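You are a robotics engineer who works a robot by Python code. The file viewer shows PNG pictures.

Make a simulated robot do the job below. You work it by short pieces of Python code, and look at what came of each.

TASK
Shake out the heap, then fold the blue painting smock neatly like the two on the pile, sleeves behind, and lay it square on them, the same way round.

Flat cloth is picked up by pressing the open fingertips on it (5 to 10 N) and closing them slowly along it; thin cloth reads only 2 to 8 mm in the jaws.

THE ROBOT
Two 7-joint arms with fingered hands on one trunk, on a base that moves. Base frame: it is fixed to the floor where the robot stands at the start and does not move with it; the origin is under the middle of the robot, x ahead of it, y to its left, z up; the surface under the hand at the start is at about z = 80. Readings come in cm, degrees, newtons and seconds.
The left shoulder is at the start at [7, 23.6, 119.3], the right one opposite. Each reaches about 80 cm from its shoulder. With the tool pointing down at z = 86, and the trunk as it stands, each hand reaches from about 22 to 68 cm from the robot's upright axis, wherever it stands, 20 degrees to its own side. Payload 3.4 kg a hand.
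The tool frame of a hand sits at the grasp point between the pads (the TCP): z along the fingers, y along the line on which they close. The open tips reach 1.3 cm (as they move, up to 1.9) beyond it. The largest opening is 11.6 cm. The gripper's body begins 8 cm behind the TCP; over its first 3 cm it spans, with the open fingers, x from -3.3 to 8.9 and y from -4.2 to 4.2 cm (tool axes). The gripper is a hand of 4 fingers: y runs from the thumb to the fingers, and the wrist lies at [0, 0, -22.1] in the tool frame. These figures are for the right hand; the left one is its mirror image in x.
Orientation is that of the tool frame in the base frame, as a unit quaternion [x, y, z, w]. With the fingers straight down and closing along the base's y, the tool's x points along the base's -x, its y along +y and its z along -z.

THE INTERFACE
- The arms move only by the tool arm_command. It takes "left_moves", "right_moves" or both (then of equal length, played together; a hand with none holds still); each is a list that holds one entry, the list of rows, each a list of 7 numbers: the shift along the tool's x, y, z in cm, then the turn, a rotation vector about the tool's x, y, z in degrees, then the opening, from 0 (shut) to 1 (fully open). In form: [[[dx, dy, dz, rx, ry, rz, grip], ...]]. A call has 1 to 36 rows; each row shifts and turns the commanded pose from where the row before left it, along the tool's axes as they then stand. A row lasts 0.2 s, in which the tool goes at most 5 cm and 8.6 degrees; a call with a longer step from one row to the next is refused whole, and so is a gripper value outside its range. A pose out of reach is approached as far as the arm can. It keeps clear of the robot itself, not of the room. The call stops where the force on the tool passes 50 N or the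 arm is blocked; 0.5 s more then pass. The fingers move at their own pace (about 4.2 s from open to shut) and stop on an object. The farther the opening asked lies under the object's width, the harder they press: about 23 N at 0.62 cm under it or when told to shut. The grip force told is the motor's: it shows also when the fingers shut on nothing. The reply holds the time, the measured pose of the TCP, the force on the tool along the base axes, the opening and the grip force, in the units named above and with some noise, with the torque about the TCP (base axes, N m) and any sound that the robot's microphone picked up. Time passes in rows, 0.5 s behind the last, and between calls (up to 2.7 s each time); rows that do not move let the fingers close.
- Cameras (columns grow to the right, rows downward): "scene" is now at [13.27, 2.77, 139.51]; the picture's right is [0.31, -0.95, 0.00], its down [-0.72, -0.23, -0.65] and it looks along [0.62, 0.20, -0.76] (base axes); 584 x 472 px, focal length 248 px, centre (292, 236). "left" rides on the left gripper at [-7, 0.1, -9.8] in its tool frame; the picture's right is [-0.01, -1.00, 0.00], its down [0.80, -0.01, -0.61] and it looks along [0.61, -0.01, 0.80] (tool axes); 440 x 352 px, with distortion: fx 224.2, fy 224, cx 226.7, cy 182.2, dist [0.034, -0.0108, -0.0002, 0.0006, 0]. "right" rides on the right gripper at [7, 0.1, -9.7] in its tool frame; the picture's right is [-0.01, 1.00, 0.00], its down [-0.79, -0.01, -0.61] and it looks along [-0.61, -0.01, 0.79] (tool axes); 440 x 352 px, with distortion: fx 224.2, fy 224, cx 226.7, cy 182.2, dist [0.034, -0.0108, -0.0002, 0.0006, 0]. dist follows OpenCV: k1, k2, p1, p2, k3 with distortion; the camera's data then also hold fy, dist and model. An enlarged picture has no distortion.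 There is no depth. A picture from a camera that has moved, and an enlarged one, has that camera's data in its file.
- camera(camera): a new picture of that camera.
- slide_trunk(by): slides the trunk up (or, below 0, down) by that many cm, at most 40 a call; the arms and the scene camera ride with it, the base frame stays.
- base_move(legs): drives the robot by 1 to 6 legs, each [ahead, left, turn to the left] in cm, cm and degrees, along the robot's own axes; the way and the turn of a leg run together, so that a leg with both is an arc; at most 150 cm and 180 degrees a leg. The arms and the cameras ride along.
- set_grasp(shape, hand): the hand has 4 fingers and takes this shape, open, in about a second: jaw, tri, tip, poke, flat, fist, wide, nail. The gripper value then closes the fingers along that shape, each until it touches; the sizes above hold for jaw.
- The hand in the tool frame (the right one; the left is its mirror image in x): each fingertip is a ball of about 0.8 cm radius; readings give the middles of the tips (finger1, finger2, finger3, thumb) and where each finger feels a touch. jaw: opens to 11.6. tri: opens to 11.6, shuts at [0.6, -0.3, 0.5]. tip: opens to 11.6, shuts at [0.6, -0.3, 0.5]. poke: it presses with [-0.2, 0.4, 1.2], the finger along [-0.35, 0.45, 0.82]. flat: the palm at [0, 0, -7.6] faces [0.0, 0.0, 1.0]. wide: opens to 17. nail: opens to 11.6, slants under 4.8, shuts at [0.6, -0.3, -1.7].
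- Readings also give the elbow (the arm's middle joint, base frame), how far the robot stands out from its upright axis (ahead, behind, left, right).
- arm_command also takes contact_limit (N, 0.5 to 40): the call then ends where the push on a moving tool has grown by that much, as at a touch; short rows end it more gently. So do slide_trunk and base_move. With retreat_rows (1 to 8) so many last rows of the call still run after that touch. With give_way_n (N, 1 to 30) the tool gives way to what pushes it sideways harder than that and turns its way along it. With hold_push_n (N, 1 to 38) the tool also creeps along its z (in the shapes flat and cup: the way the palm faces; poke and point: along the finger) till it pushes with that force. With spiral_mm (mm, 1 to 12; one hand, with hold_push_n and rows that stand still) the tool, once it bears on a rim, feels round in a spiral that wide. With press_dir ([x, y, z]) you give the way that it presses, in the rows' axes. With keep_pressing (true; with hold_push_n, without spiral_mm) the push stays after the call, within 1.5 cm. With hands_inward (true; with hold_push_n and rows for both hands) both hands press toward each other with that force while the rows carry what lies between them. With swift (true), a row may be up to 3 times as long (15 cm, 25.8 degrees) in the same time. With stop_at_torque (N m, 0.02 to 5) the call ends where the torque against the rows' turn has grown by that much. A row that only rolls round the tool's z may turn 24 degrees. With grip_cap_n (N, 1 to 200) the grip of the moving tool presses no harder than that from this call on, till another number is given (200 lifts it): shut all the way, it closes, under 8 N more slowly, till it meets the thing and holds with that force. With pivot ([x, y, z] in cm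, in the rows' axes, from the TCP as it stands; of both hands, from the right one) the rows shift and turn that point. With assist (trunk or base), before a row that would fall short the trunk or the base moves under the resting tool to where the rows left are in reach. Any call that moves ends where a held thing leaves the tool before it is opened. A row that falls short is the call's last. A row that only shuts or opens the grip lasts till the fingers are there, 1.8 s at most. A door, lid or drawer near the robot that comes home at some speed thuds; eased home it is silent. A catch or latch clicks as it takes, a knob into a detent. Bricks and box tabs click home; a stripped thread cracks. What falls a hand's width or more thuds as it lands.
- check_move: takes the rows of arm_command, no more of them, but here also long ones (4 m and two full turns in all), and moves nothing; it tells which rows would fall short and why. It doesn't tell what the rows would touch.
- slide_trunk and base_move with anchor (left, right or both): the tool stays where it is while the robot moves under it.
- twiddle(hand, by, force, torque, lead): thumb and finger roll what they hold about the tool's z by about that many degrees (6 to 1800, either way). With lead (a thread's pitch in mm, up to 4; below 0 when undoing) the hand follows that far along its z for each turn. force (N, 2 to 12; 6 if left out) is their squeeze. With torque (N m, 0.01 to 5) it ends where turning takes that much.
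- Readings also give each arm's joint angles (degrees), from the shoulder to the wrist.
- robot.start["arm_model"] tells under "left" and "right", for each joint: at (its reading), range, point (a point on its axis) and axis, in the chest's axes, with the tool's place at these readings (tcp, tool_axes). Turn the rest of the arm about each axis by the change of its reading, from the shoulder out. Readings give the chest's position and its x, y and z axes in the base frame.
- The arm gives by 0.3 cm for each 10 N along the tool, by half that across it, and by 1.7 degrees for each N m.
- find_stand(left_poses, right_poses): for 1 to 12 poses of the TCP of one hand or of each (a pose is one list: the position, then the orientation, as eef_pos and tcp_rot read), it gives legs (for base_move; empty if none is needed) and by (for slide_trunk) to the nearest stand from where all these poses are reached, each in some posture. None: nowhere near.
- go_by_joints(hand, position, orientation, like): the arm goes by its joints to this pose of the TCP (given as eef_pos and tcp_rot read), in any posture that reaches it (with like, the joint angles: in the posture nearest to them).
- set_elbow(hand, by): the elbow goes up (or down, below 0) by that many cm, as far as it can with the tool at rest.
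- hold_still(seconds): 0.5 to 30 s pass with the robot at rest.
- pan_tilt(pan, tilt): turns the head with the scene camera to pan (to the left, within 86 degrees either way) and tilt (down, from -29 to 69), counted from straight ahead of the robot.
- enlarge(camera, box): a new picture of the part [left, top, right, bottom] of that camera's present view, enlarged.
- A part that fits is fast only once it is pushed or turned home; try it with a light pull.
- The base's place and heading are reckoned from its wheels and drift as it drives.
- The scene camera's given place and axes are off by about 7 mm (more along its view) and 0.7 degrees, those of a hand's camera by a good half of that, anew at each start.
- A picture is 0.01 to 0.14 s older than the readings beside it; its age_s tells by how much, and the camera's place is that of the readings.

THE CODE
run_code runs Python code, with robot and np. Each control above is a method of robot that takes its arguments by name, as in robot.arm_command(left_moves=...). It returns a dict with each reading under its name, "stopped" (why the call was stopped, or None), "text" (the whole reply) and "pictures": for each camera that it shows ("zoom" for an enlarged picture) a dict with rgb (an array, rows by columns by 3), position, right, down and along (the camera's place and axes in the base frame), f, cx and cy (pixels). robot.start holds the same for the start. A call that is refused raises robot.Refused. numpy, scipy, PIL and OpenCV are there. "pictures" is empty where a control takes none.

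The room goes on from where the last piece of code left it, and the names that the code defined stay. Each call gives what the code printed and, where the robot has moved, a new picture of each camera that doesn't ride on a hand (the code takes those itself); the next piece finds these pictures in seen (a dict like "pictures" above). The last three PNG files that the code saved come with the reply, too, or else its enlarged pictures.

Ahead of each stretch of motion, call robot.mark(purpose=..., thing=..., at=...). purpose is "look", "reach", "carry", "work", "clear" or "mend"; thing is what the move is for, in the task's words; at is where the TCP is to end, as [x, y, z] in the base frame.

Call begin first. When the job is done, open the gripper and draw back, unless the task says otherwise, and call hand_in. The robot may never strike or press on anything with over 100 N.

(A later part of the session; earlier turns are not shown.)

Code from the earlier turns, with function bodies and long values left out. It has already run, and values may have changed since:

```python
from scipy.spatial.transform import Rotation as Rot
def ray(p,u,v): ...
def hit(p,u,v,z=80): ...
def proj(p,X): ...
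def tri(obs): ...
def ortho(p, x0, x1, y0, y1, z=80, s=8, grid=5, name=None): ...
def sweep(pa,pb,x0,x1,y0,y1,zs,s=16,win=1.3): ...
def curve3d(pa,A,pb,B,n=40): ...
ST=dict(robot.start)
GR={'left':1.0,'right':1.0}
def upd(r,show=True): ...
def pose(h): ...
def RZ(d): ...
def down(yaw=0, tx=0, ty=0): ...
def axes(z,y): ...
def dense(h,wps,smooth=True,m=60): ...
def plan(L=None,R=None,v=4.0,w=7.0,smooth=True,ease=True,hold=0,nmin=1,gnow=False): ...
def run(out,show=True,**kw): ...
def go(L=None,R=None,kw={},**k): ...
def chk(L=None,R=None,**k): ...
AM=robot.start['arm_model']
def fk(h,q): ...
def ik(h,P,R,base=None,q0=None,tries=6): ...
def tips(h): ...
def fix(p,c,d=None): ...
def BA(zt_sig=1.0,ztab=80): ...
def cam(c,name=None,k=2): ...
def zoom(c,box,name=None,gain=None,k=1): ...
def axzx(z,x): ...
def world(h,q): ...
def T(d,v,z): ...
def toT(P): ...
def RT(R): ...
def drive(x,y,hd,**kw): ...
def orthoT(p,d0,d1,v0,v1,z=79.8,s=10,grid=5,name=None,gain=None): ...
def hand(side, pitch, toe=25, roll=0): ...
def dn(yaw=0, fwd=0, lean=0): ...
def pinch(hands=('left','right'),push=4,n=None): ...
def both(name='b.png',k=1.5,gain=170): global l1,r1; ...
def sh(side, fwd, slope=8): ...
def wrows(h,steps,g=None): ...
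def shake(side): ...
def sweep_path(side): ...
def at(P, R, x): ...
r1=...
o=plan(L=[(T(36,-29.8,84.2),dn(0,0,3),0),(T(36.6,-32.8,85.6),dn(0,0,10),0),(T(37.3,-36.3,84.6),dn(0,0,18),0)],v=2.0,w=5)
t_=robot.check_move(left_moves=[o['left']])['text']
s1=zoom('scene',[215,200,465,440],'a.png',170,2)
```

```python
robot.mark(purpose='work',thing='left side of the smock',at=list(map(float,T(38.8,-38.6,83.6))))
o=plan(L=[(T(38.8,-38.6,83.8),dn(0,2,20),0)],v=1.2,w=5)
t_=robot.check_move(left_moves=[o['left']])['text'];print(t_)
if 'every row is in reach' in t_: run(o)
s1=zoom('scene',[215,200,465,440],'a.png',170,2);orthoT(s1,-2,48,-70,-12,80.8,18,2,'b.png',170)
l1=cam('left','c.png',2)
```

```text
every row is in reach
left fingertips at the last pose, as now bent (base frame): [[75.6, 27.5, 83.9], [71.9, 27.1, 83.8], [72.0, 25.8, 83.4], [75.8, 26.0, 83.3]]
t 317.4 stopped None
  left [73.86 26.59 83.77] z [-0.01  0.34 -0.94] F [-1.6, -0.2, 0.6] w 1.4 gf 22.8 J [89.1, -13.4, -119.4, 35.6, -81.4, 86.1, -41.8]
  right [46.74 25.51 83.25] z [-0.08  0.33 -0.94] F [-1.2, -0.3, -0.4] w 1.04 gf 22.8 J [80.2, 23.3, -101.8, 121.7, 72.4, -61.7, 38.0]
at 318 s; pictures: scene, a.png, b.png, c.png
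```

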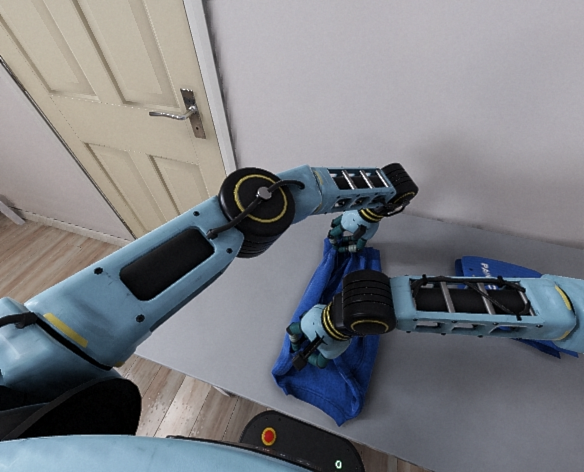

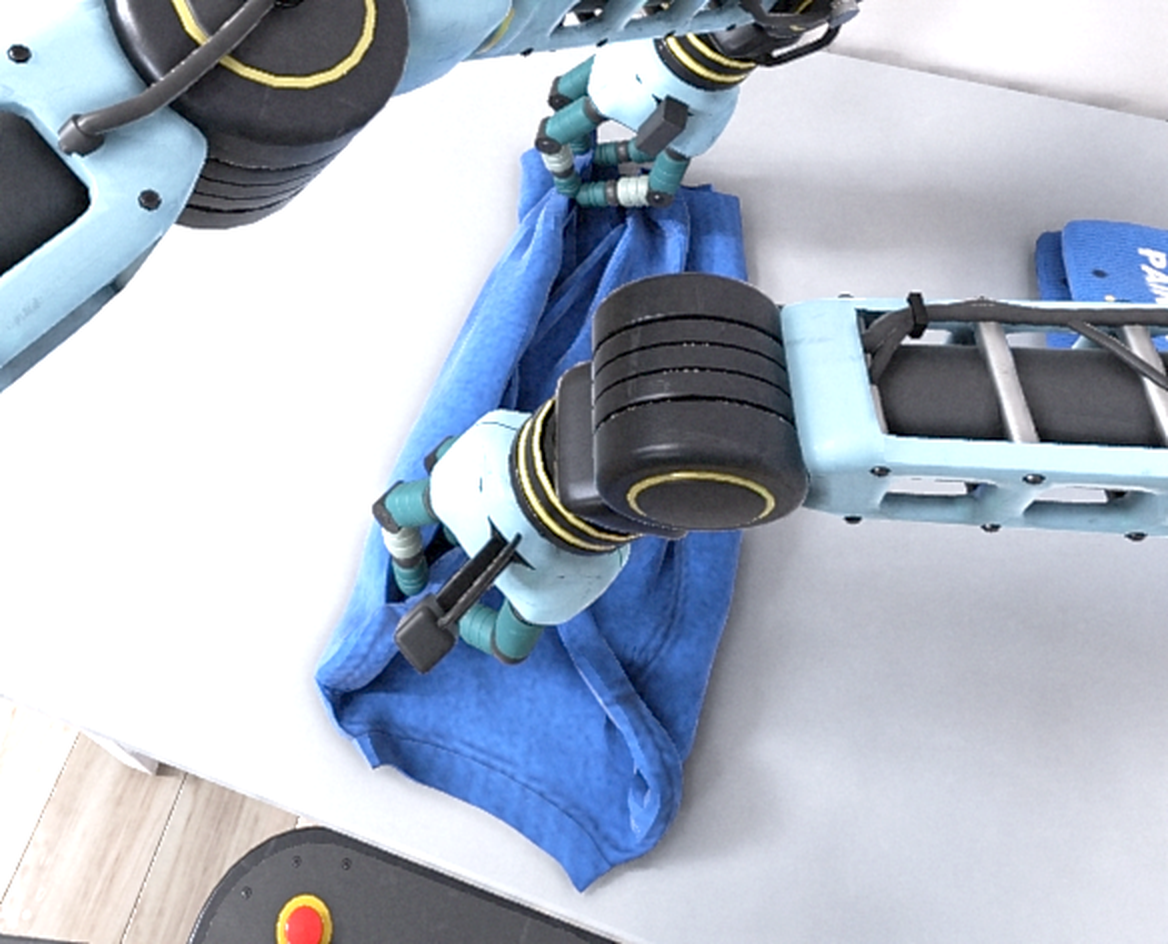

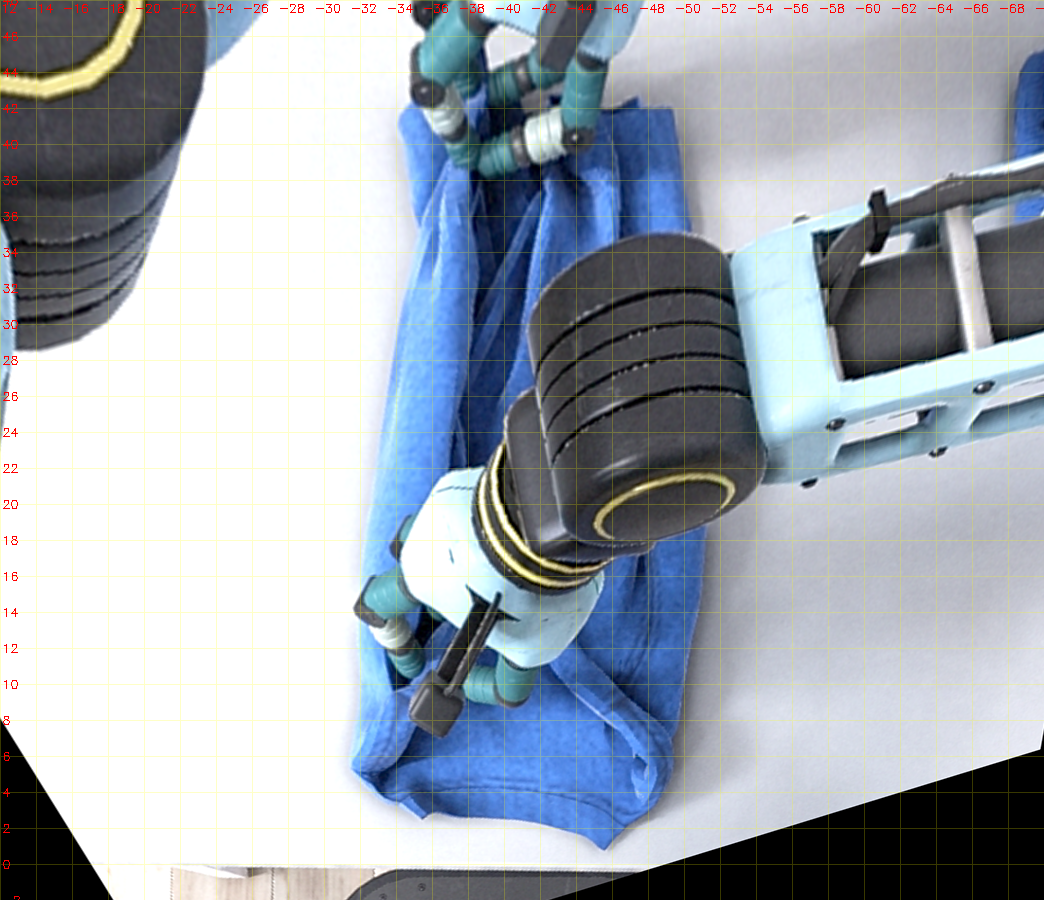

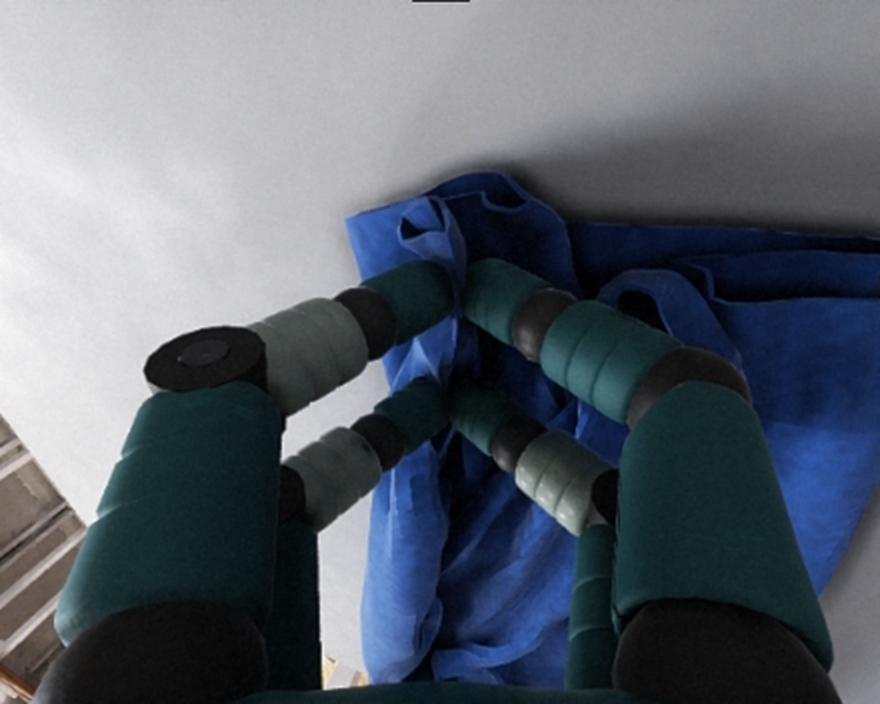

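```python
robot.mark(purpose='work',thing='left side of the smock',at=list(map(float,T(38.3,-37.4,82.8))))
o=plan(L=[(T(38.3,-37.4,82.8),dn(0,2,20),0)],R=[(T(11.8,-36.6,82.9),dn(-28,-2,20),0)],v=1.0,w=5)
run(o)
robot.mark(purpose='clear',thing='smock',at=list(map(float,T(37,-40,90))))
o=plan(L=[(T(38.3,-38.5,83.0),dn(0,2,20),0.24)],R=[(T(11.3,-37.6,83.1),dn(-28,-2,20),0.24)],v=1.0,w=5,nmin=6,ease=False)
o2=None
run(o)
o=plan(L=[(T(38.2,-40,85.2),dn(0,2,18),0.26),(T(37,-40.5,90),dn(5,2,10),0.27)],R=[(T(10.8,-39,85.4),dn(-28,-2,18),0.26),(T(10.5,-41,90),dn(-35,-2,14),0.27)],v=2.0,w=5)
t_=robot.check_move(left_moves=[o['left']],right_moves=[o['right']])['text'];print(t_)
if 'every row is in reach' in t_: run(o)
s1=zoom('scene',[215,200,465,440],'a.png',170,2);orthoT(s1,-2,48,-70,-12,80.8,18,2,'b.png',170)
both('c.png')
print({k:v for k,v in ST.items() if 'stand' in k or 'out' in k})
```

```text
t 318.6 stopped None
  left [73.18 27.83 82.88] z [-0.01  0.34 -0.94] F [-0.6, -0.5, 0.9] w 1.4 gf 23.1 J [90.3, -9.0, -119.9, 43.5, -82.0, 84.2, -38.5]
  right [46.8  25.34 82.9 ] z [-0.07  0.34 -0.94] F [-0.8, -0.6, 0.1] w 1.04 gf 23.3 J [79.7, 23.8, -102.3, 122.1, 71.0, -61.4, 39.0]
t 320.4 stopped None
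  left [73.35 26.59 82.96] z [-0.    0.35 -0.94] F [-0.7, 0.0, 0.3] w 2.66 gf 0.1 J [89.3, -11.9, -119.7, 39.7, -82.2, 84.8, -39.5]
  right [46.43 24.23 83.14] z [-0.07  0.34 -0.94] F [-1.3, -0.1, -0.3] w 2.74 gf 0.1 J [80.0, 26.1, -102.4, 124.7, 70.5, -61.6, 39.4]
every row is in reach
left fingertips at the last pose, as now bent (base frame): [[73.6, 27.2, 89.9], [69.9, 26.4, 89.7], [70.8, 22.1, 89.0], [74.5, 23.0, 89.2]]
right fingertips at the last pose, as now bent (base frame): [[45.3, 23.7, 90.2], [48.7, 22.0, 89.6], [46.6, 18.2, 88.8], [43.3, 19.9, 89.4]]
t 322.2 stopped None
  left [72.23 24.48 89.97] z [ 0.01  0.18 -0.98] F [-0.8, -0.3, -0.2] w 3.06 gf 0.1 J [99.4, -1.1, -111.9, 57.8, -77.3, 83.9, -29.1]
  right [45.98 20.8  90.  ] z [-0.06  0.23 -0.97] F [-1.2, -0.3, -0.4] w 2.99 gf 0.2 J [87.9, 29.2, -94.3, 131.6, 83.8, -73.5, 47.5]
{'stands out': [64.0, 26.0, 30.0, 40.0], "right joints allow a turn about the tool's z of": [120.0, -220.0], "left joints allow a turn about the tool's z of": [140.0, -210.0]}
at 322 s; pictures: scene, a.png, b.png, c.png
```

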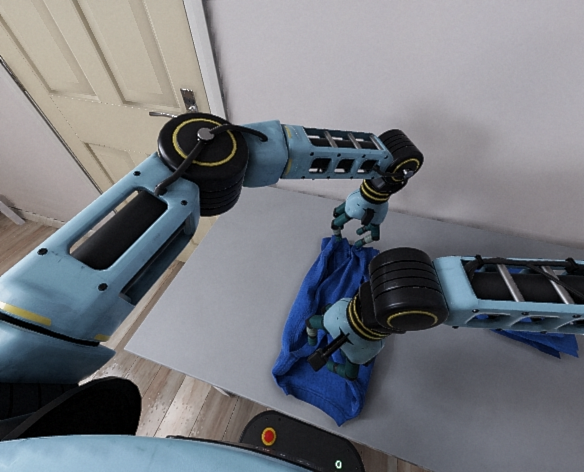

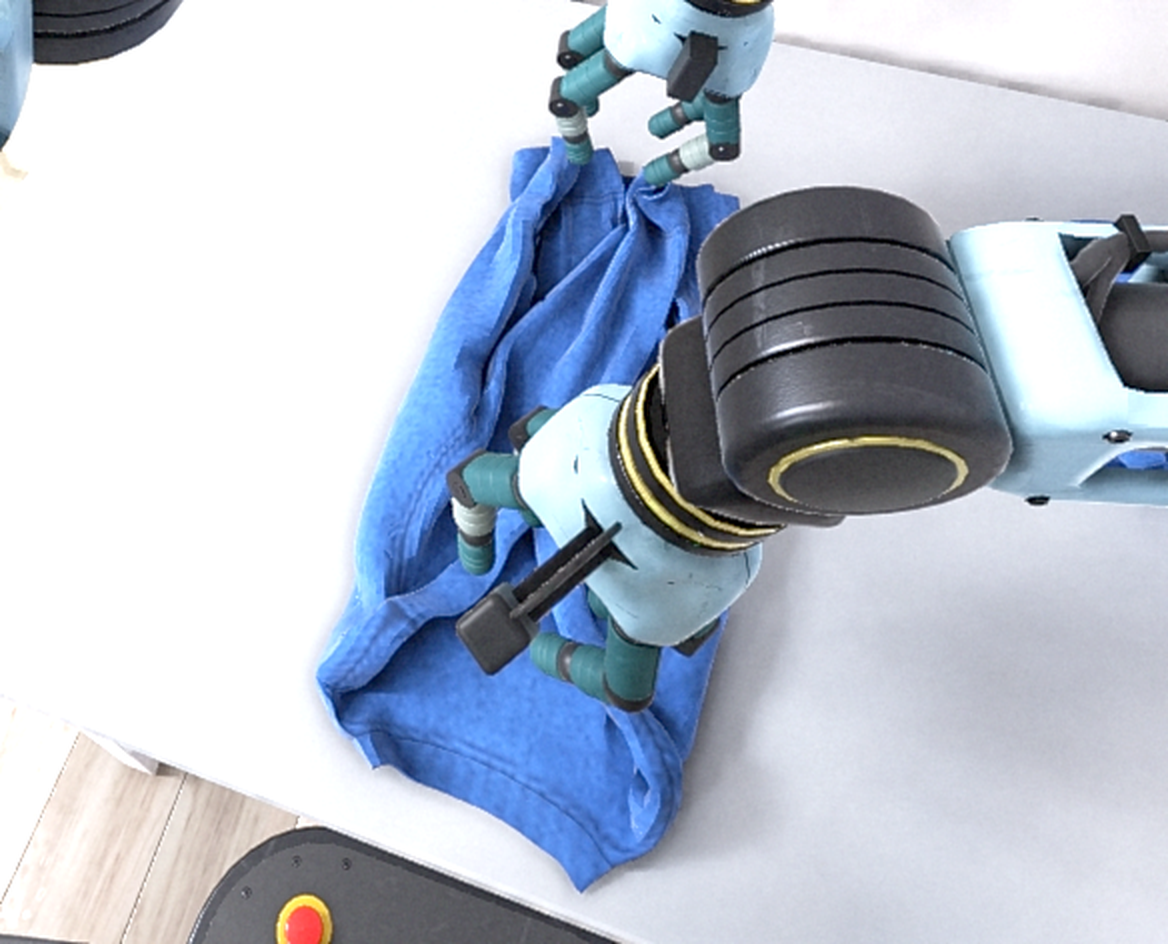

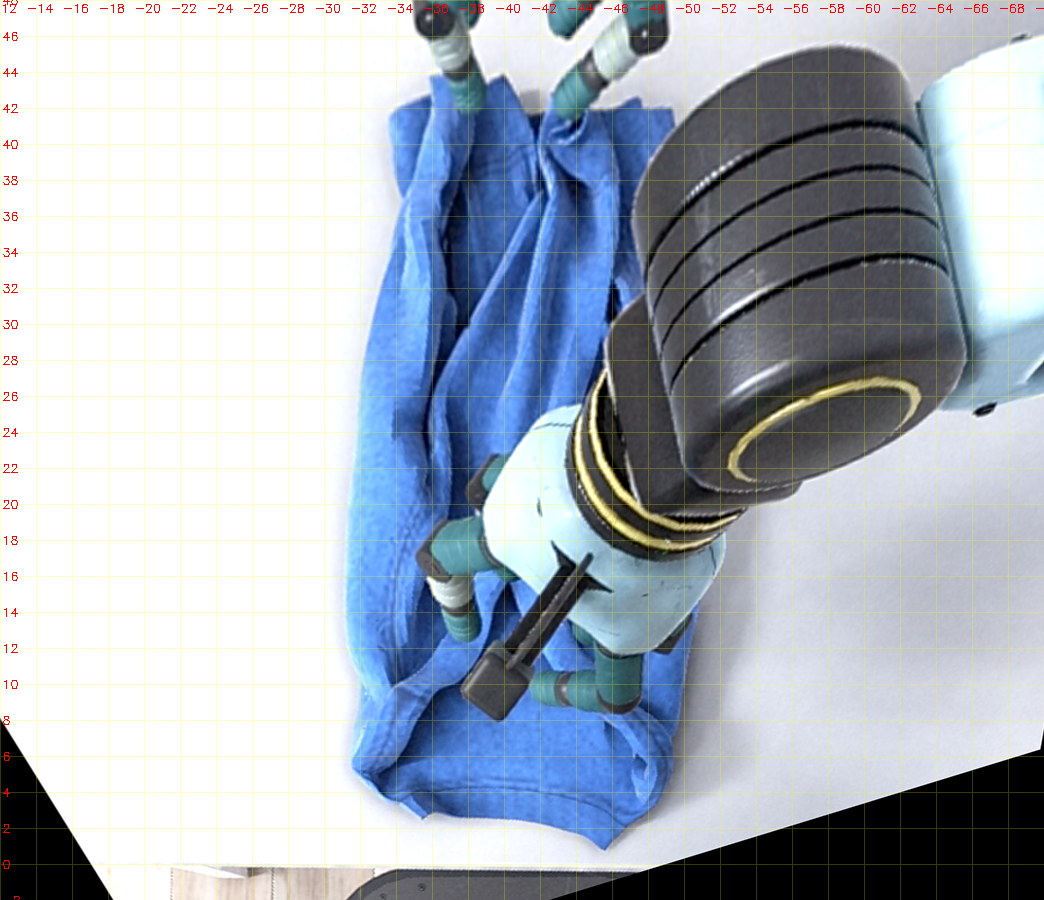

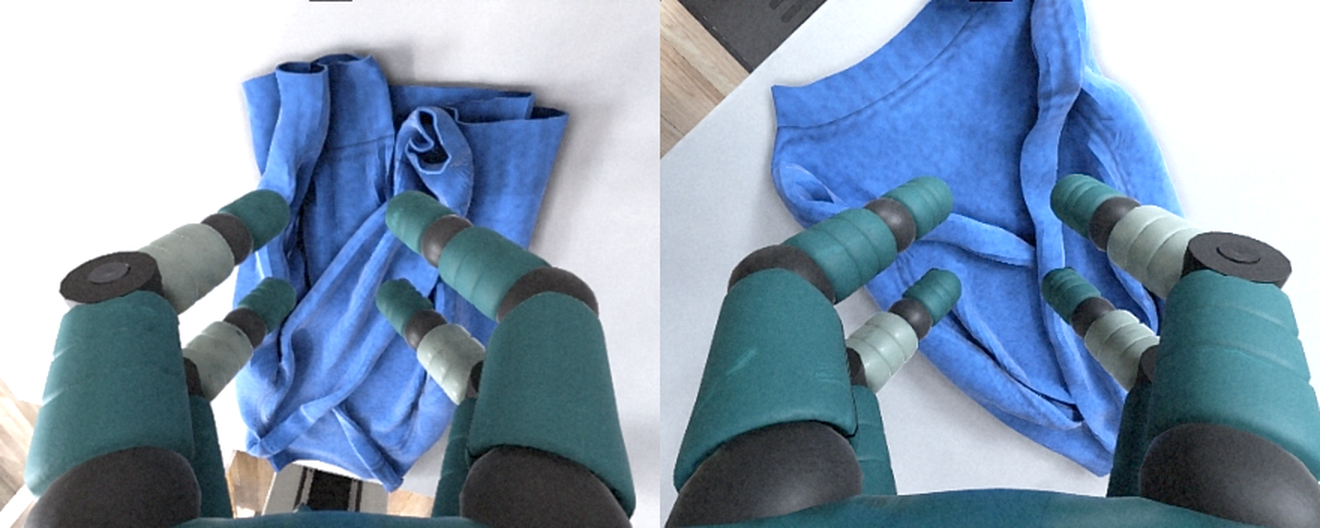

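```python
print(ST.keys())
for bd in (-26,-23,-20,-17,-13):
  for cz in (110,114.2,120):
    b=(*T(bd,-41,0)[:2],7,cz);out=[]
    for d,z,f in ((3.8,81.4,10),(3.8,81.4,0),(3.8,81.4,-12),(20,98,0),(40,84,0),(40,84,-15)):
        a=ik('left',T(d,-35.2,z),sh(1,f,8),base=b,tries=3);c=ik('right',T(d,-46.1,z),sh(-1,f,8),base=b,tries=3)
        out.append((a,c))
    if bd==-26 and cz==110: print(out[0])
    break
  break
```

```text
dict_keys(['stopped', 'text', 'clock', 'left_eef_pos', 'left_tcp_rot', 'left_force', 'left_ft_torque', 'left_gripper_width', 'left_grip_force', 'left_shape', 'left_fingertips', 'left_joint angles', 'left_elbow', 'right_eef_pos', 'right_tcp_rot', 'right_force', 'right_ft_torque', 'right_gripper_width', 'right_grip_force', 'right_shape', 'right_fingertips', 'right_joint angles', 'right_elbow', 'trunk travel left (down, up)', 'robot x, y, heading', 'stands out', 'chest position', 'chest axes', 'head pan, tilt', 'pictures', 'arm_model', "right joints allow a turn about the tool's z of", 'left_mean force', 'right_mean force', "left joints allow a turn about the tool's z of", 'left_touch', 'right_touch'])
((np.float64(0.0), array([  86.,   40., -103.,  140., -116.,   77.,  103.]), 4.0, array([ 34.,  58., 108.])), (np.float64(0.0), array([ 81.,  38., -99., 139.,  63., -80., 103.]), 5.0, array([ 44., -18., 106.])))
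at 322 s; pictures: none, as the robot has not moved
```

```python
for bd in (-26,-23,-20,-17):
  for cz in (110,114.2,120):
    b=(*T(bd,-41,0)[:2],7,cz);out=[]
    for d,z,f in ((3.8,81.4,10),(3.8,81.4,0),(3.8,81.4,-12),(20,98,0),(40,84,0),(40,84,-15)):
        a=ik('left',T(d,-35.2,z),sh(1,f,8),base=b,tries=2);c=ik('right',T(d,-46.1,z),sh(-1,f,8),base=b,tries=2)
        out.append('%.1f/%d %.1f/%d'%(a[0],a[2],c[0],c[2]))
    print(bd,cz,' | '.join(out))
print(ST['trunk travel left (down, up)'],ST['chest position'])
for h in('left','right'):print(AM[h]['range'])
z1=zoom('right',[60,0,400,270],'a.png',170,2)
```

```text
-26 110 0.0/4 0.0/5 | 0.0/10 0.0/12 | 0.0/20 0.0/21 | 0.0/31 0.0/28 | 2.6/9 2.8/9 | 7.1/9 7.3/9
-26 114.2 0.0/7 0.0/8 | 0.0/13 0.0/14 | 0.0/22 0.0/24 | 0.0/34 0.0/31 | 2.9/9 3.2/9 | 7.4/9 7.6/9
-26 120 0.0/14 0.0/15 | 0.0/19 0.0/21 | 0.0/28 0.0/29 | 0.0/37 0.0/34 | 3.8/9 4.0/9 | 8.2/9 8.4/9
-23 110 0.4/0 0.0/0 | 0.0/5 0.0/6 | 0.0/14 0.0/15 | 0.0/32 0.0/29 | 0.2/10 0.5/10 | 4.7/9 4.9/9
-23 114.2 0.0/2 0.0/4 | 0.0/8 0.0/9 | 0.0/17 0.0/18 | 0.0/35 0.0/32 | 0.6/10 0.8/10 | 5.1/9 5.3/9
-23 120 0.0/9 0.0/11 | 0.0/15 0.0/16 | 0.0/23 0.0/24 | 0.0/37 0.0/35 | 1.5/10 1.7/10 | 6.0/9 6.2/9
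-20 110 2.1/0 1.5/0 | 0.0/0 0.0/1 | 0.0/8 0.0/9 | 0.0/33 0.0/30 | 0.0/32 0.0/30 | 2.4/9 2.6/9
-20 114.2 0.7/0 0.1/0 | 0.0/3 0.0/5 | 0.0/11 0.0/12 | 0.0/31 0.0/32 | 0.0/30 0.0/28 | 2.8/9 3.0/9
-20 120 0.0/6 0.0/7 | 0.0/10 0.0/11 | 0.0/18 0.0/19 | 0.0/30 0.0/31 | 0.0/25 0.0/22 | 3.7/9 3.9/9
-17 110 3.6/0 3.0/0 | 1.8/0 1.1/0 | 0.0/3 0.0/4 | 0.0/27 0.0/28 | 0.0/36 0.0/33 | 0.1/12 0.3/10
-17 114.2 2.1/0 1.5/0 | 0.4/0 0.0/0 | 0.0/6 0.0/7 | 0.0/24 0.0/26 | 0.0/38 0.0/35 | 0.5/10 0.7/10
-17 120 0.0/3 0.0/4 | 0.0/6 0.0/7 | 0.0/13 0.0/14 | 0.0/23 0.0/24 | 0.0/35 0.0/33 | 1.4/9 1.6/10
[-65.1, 28.9] [18.59, 16.42, 114.4]
[[-66.0, 170.0], [-23.0, 147.0], [-147.0, 147.0], [2.0, 144.0], [-164.0, 164.0], [-115.0, 115.0], [-172.0, 172.0]]
[[-66.0, 170.0], [-23.0, 147.0], [-147.0, 147.0], [2.0, 144.0], [-164.0, 164.0], [-115.0, 115.0], [-172.0, 172.0]]
at 322 s; pictures: a.png
```

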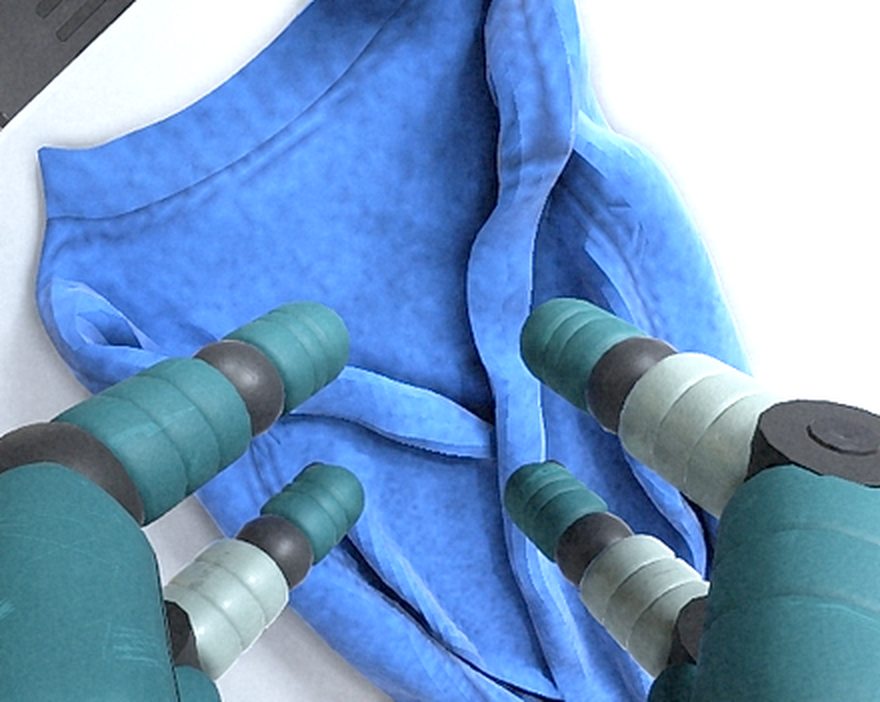

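```python
def shy(side,fwd,slope,dy):
    # shoulder hold, pair line turned by dy (outer pair farther ahead when dy>0)
    return RT(Rot.from_euler('y',-fwd,degrees=True)*RZ(-side*dy)*Rot.from_euler('x',-side*slope,degrees=True)*down(90*side))
robot.mark(purpose='reach',thing='shoulders of the smock',at=list(map(float,T(4.5,-35,86))))
upd(robot.slide_trunk(by=6.0))
o=plan(L=[(T(20,-33,93),dn(45,0,-4),0.27),(T(4.6,-34.4,86.5),shy(1,-2,9,17),0.27)],R=[(T(7,-47,93),dn(-55,-2,10),0.27),(T(3.7,-46.6,86.5),shy(-1,-2,9,20),0.27)],v=4,w=7)
t_=robot.check_move(left_moves=[o['left']],right_moves=[o['right']])['text'];print(t_)
if 'every row is in reach' in t_: run(o)
s1=zoom('scene',[215,200,465,460],'a.png',170,2);orthoT(s1,-4,48,-70,-12,80.8,18,2,'b.png',170)
both('c.png')
```

```text
t 323.4 stopped None
  left [72.2  24.55 95.89] z [ 0.01  0.18 -0.98] F [-0.4, -0.3, 0.0] w 3.06 gf 0.1 J [99.7, -1.3, -112.9, 57.8, -76.4, 83.3, -29.2]
  right [45.92 20.84 95.89] z [-0.06  0.23 -0.97] F [-0.9, -0.2, -0.5] w 2.99 gf 0.1 J [88.4, 29.0, -95.1, 131.4, 83.8, -72.8, 47.6]
every row is in reach
left fingertips at the last pose, as now bent (base frame): [[37.4, 28.8, 85.8], [36.6, 25.2, 86.4], [41.4, 24.3, 86.3], [42.0, 28.0, 85.6]]
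right fingertips at the last pose, as now bent (base frame): [[41.3, 17.2, 86.3], [42.9, 13.8, 85.7], [38.8, 11.8, 85.8], [37.1, 15.0, 86.5]]
t 326.6 stopped None
  left [39.28 26.7  86.55] z [-0.06 -0.16 -0.99] F [-0.7, -1.0, -0.1] w 3.06 gf 0.0 J [98.3, 34.2, -127.1, 142.6, -111.6, 55.8, 93.7]
  right [39.97 14.45 86.6 ] z [-0.11  0.14 -0.98] F [-2.0, -0.3, 0.0] w 2.99 gf 0.1 J [76.5, 35.0, -108.5, 139.7, 64.6, -72.5, 88.0]
at 327 s; pictures: scene, a.png, b.png, c.png
```

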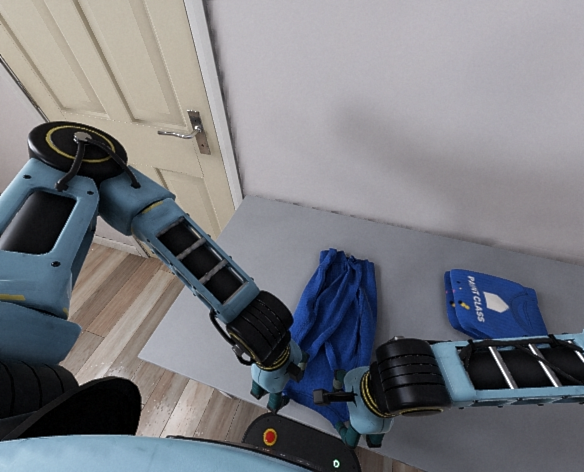

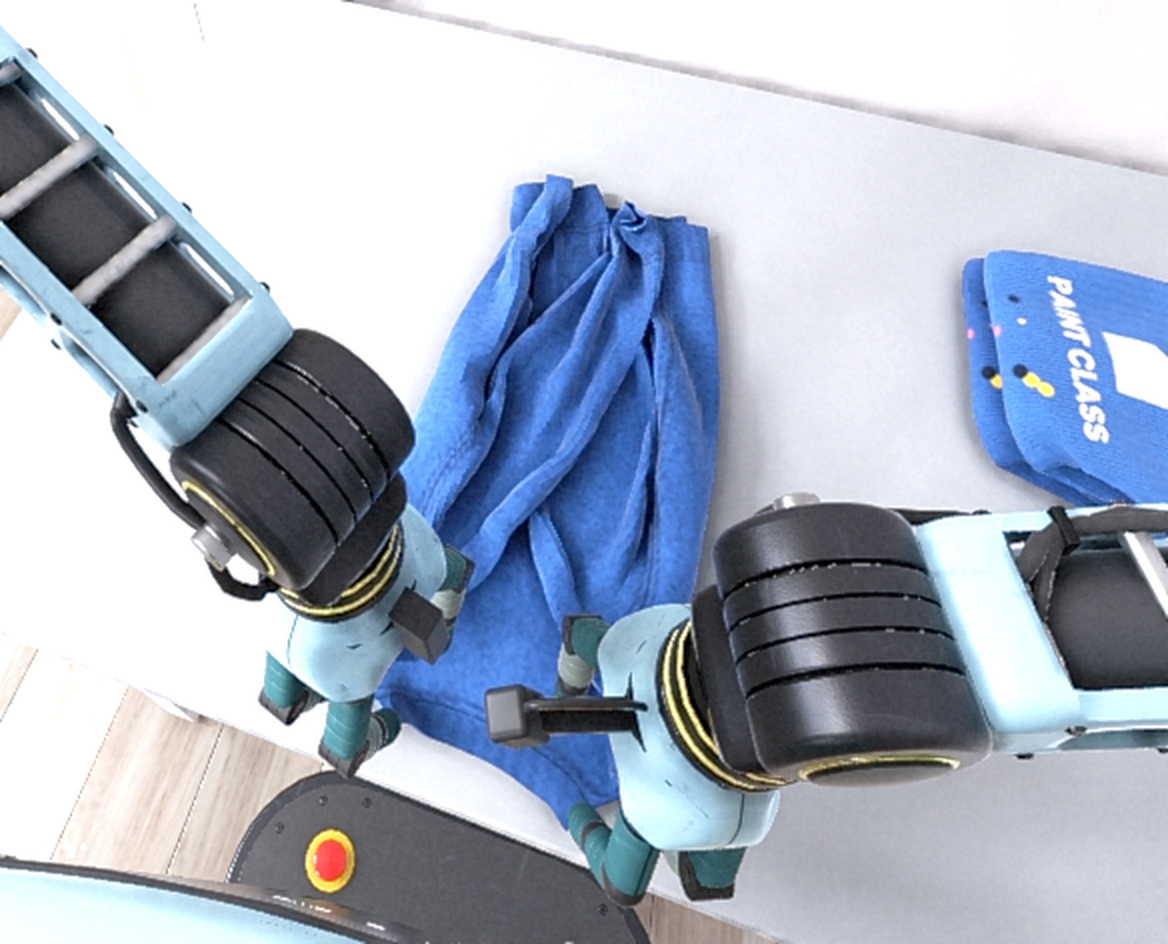

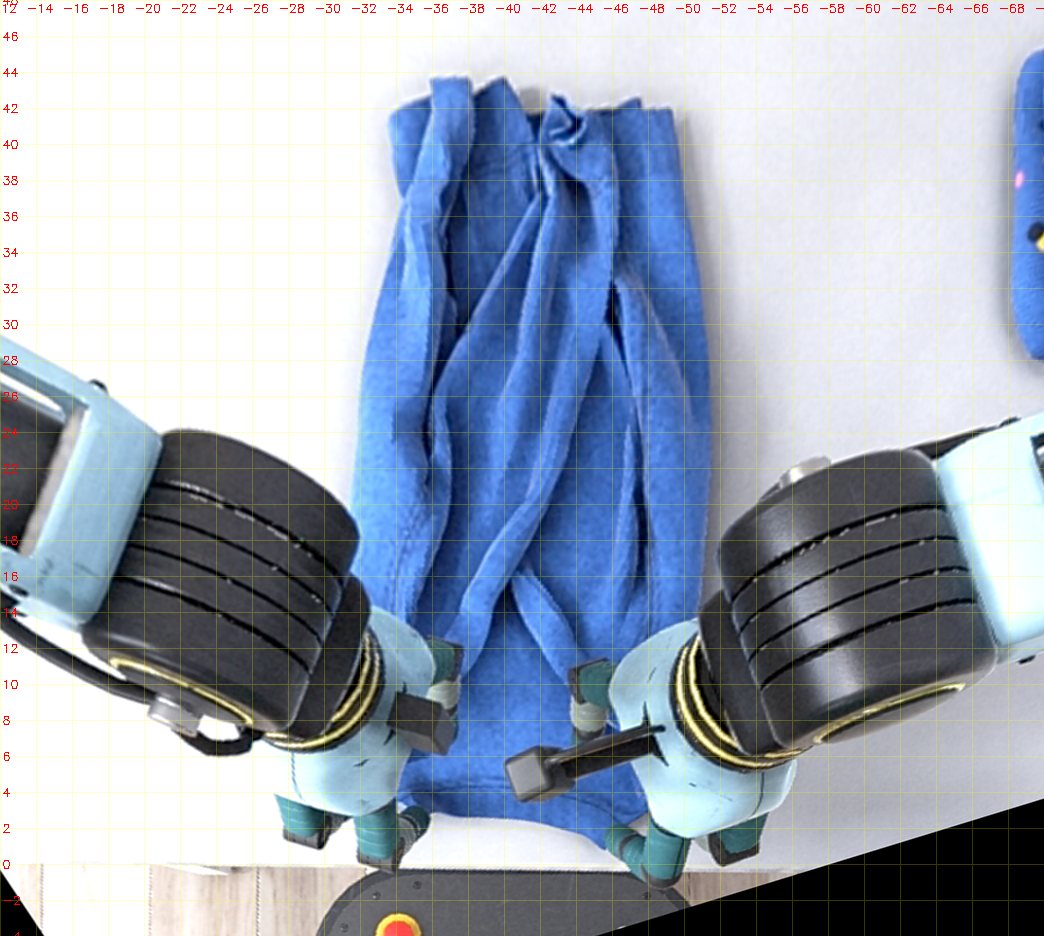

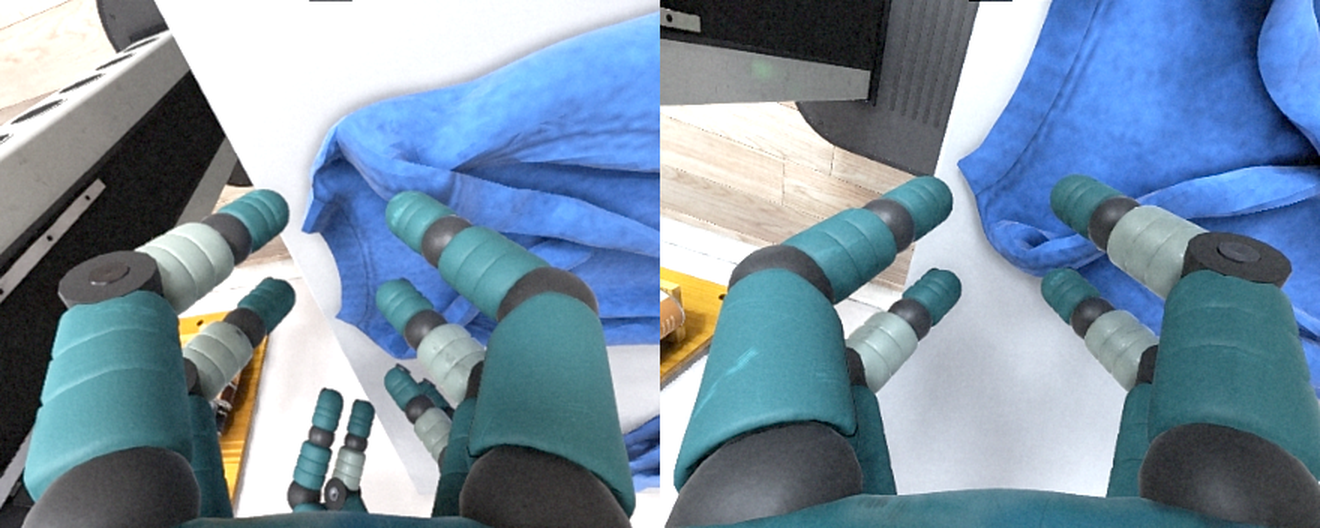

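```python
from PIL import Image,ImageDraw
def marks(name,d0,d1,v0,v1,s,pts,col=(255,0,0)):
    im=Image.open(name).convert('RGB');D=ImageDraw.Draw(im)
    for d,v in pts:
        x=(v1-v)*s;y=(d1-d)*s;D.ellipse([x-.8*s,y-.8*s,x+.8*s,y+.8*s],outline=col,width=2)
    im.save(name)
def tipsat(P,R,g):
    y=.8+5.8*g;return [toT(P+R.apply([x,s*y,.3]))[:2] for x in(-1.9,1.9) for s in(-1,1)]
pts=tipsat(T(4.5,-34.6,81.7),shy(1,-2,9,17),.27)+tipsat(T(3.6,-46.3,81.7),shy(-1,-2,9,20),.27)
print(np.round(pts,1))
orthoT(l1,-2,14,-54,-28,80.6,36,2,'a.png',170);marks('a.png',-2,14,-54,-28,36,pts)
orthoT(r1,-2,14,-54,-28,80.6,36,2,'b.png',170);marks('b.png',-2,14,-54,-28,36,pts)
```

```text
[[  7.3 -33.5]
 [  2.8 -32.2]
 [  6.2 -37.1]
 [  1.7 -35.7]
 [  2.  -48.8]
 [  6.4 -47.2]
 [  0.7 -45.3]
 [  5.2 -43.7]]
at 327 s; pictures: a.png, b.png
```

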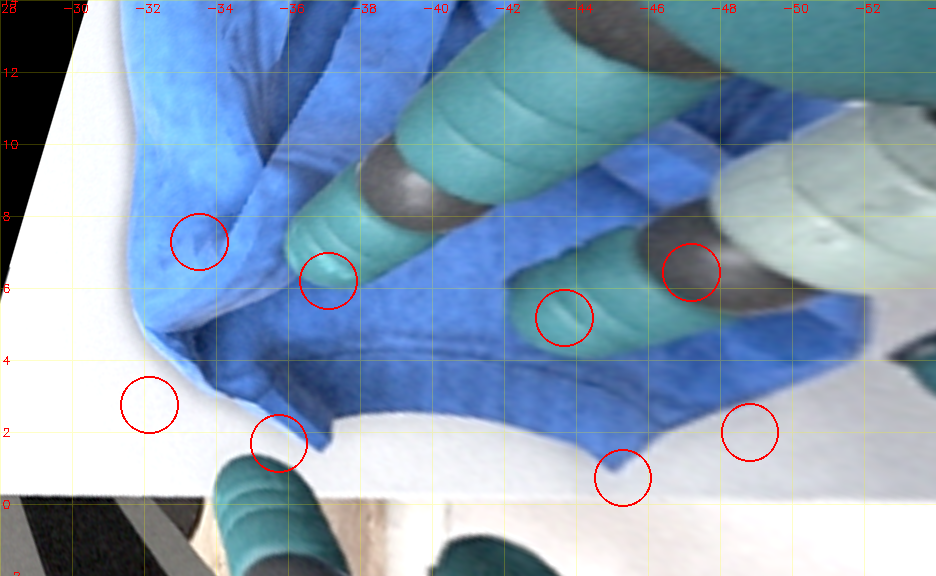

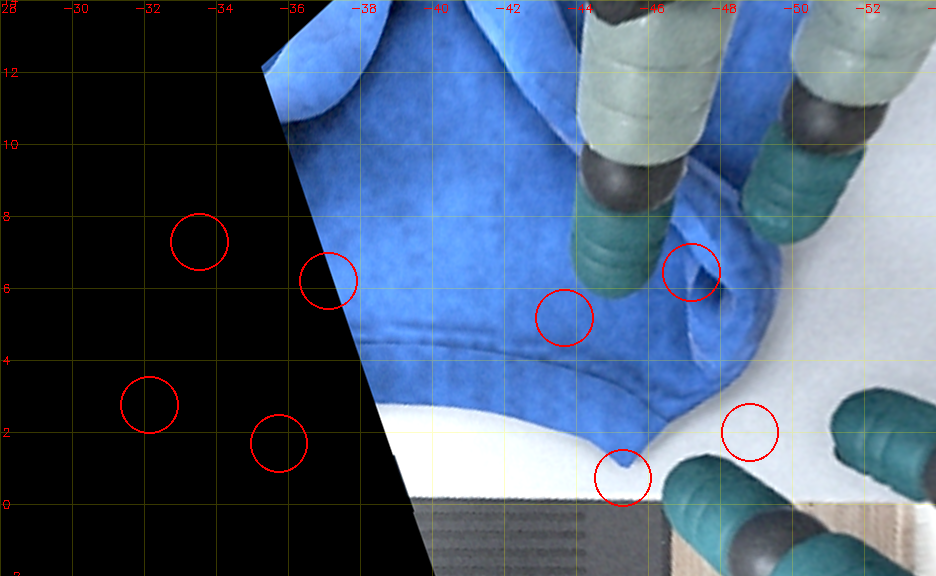

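```python
robot.mark(purpose='reach',thing='shoulders of the smock',at=list(map(float,T(4.5,-34.5,81.5))))
o=plan(L=[(T(4.45,-34.5,81.9),shy(1,-3,6,19),0.26)],R=[(T(3.6,-46.3,81.9),shy(-1,-3,6,23),0.26)],v=2,w=5)
t_=robot.check_move(left_moves=[o['left']],right_moves=[o['right']])['text'];print(t_)
if 'every row is in reach' in t_:
    run(o)
    run({h:[[0,0,0,0,0,0,0.26]]*3 for h in('left','right')},hold_push_n=6)
    pinch(('left','right'),push=6,n=3)
both('c.png')
print(toT(pose('left')[0]),toT(pose('right')[0]))
```

```text
every row is in reach
left fingertips at the last pose, as now bent (base frame): [[37.4, 28.7, 81.2], [36.5, 25.0, 81.7], [41.2, 24.0, 81.5], [42.0, 27.7, 81.0]]
right fingertips at the last pose, as now bent (base frame): [[41.0, 17.5, 81.5], [42.8, 14.2, 81.0], [38.8, 11.9, 81.3], [37.0, 15.1, 81.7]]
t 328.3 stopped None
  left [39.31 26.47 82.04] z [-0.07 -0.11 -0.99] F [-1.1, -0.6, 4.9] w 3.02 gf 0.0 J [92.3, 27.9, -130.6, 135.4, -116.6, 54.7, 93.8]
  right [39.91 14.7  82.  ] z [-0.1   0.08 -0.99] F [-1.4, -0.4, 5.5] w 2.99 gf 0.0 J [72.0, 30.2, -113.1, 132.4, 59.3, -71.6, 85.5]
t 329.3 stopped None
  left [39.29 26.48 82.05] z [-0.07 -0.11 -0.99] F [-1.6, -0.1, 6.1] w 2.95 gf 0.0 J [92.3, 28.0, -130.6, 135.6, -117.0, 54.8, 94.1]
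  right [39.88 14.69 82.01] z [-0.1   0.08 -0.99] F [-1.9, -0.8, 5.5] w 2.99 gf 0.1 J [72.0, 30.2, -113.1, 132.5, 59.2, -71.7, 85.6]
t 332.9 stopped None
  left [39.23 26.42 81.71] z [-0.07 -0.11 -0.99] F [-0.2, -0.5, 5.2] w 0.9 gf 23.1 J [91.6, 27.7, -130.6, 135.0, -117.3, 54.8, 94.1]
  right [39.83 14.67 81.98] z [-0.1   0.08 -0.99] F [-2.4, 0.1, 6.0] w 0.0 gf 22.9 J [72.0, 30.2, -113.1, 132.5, 59.3, -71.7, 85.6]
left [[-1.89, 0.65, 0.12], [1.9, 0.49, 0.24], [1.88, -0.48, 0.27], [-1.75, -0.89, 0.2]] None
right [[1.9, 0.56, 0.59], [-1.85, 1.15, 0.4], [-1.86, -0.49, 0.64], [1.74, -0.44, 0.43]] None
[  4.45 -34.58  81.71] [  3.61 -46.32  81.98]
at 334 s; pictures: scene, c.png
```

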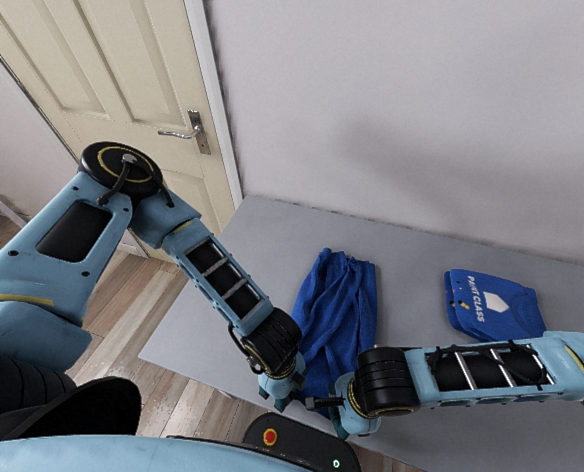

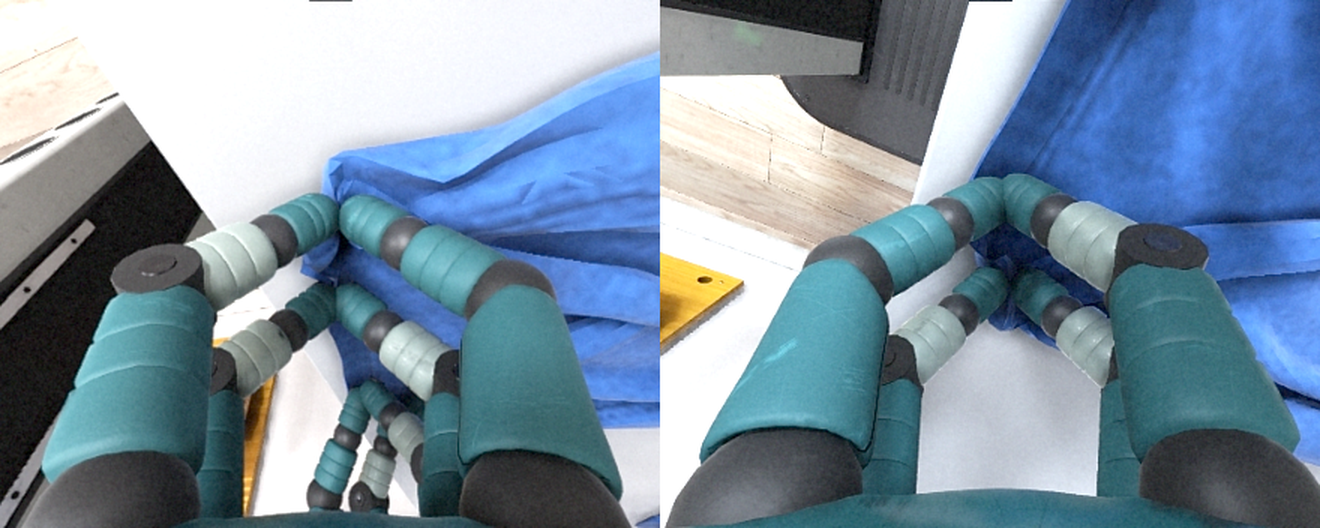

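```python
def held(h):
    P,R=pose(h);return toT(P+R.apply([-1.9,0,.3]))
print(held('left'),held('right'))
def wp(h,d,v,z,fwd,slope,dy,g=0):
    R=shy(1 if h=='left' else -1,fwd,slope,dy);return (at(T(d,v,z),R,-1.9),R,g)
robot.mark(purpose='work',thing='collar half of the smock',at=list(map(float,T(18,-35,94.5))))
o=plan(L=[wp('left',6.3,-32.8,85.2,-3,7,15),wp('left',11,-32.9,90.7,-3,9,8),wp('left',18,-33.1,94.2,-4,10,0)],
       R=[wp('right',5.7,-48.1,85.3,-3,7,18),wp('right',10.5,-48.3,90.8,-3,9,9),wp('right',17.8,-48.5,94.4,-4,10,0)],v=2.5,w=5)
t_=robot.check_move(left_moves=[o['left']],right_moves=[o['right']])['text'];print(t_)
if 'every row is in reach' in t_: run(o)
s1=zoom('scene',[215,200,465,460],'a.png',170,2)
both('c.png')
```

```text
[  5.03 -32.83  81.18] [  4.31 -48.03  81.45]
every row is in reach
left fingertips at the last pose, as now bent (base frame): [[51.9, 29.5, 94.1], [52.6, 25.8, 94.7], [53.6, 26.0, 94.7], [53.5, 29.6, 94.0]]
right fingertips at the last pose, as now bent (base frame): [[54.4, 18.0, 94.5], [55.4, 14.4, 94.0], [53.8, 14.2, 93.9], [53.5, 17.8, 94.7]]
t 337.8 stopped None
  left [52.84 27.79 94.62] z [-0.05 -0.18 -0.98] F [-1.3, -1.0, -0.3] w 0.86 gf 22.9 J [106.6, 39.2, -114.5, 122.7, -80.1, 62.4, 78.2]
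  right [54.09 16.05 94.77] z [-0.09  0.17 -0.98] F [-2.9, 0.0, -0.4] w 0.0 gf 23.5 J [84.3, 38.4, -91.7, 120.8, 88.8, -78.3, 82.1]
at 339 s; pictures: scene, a.png, c.png
```

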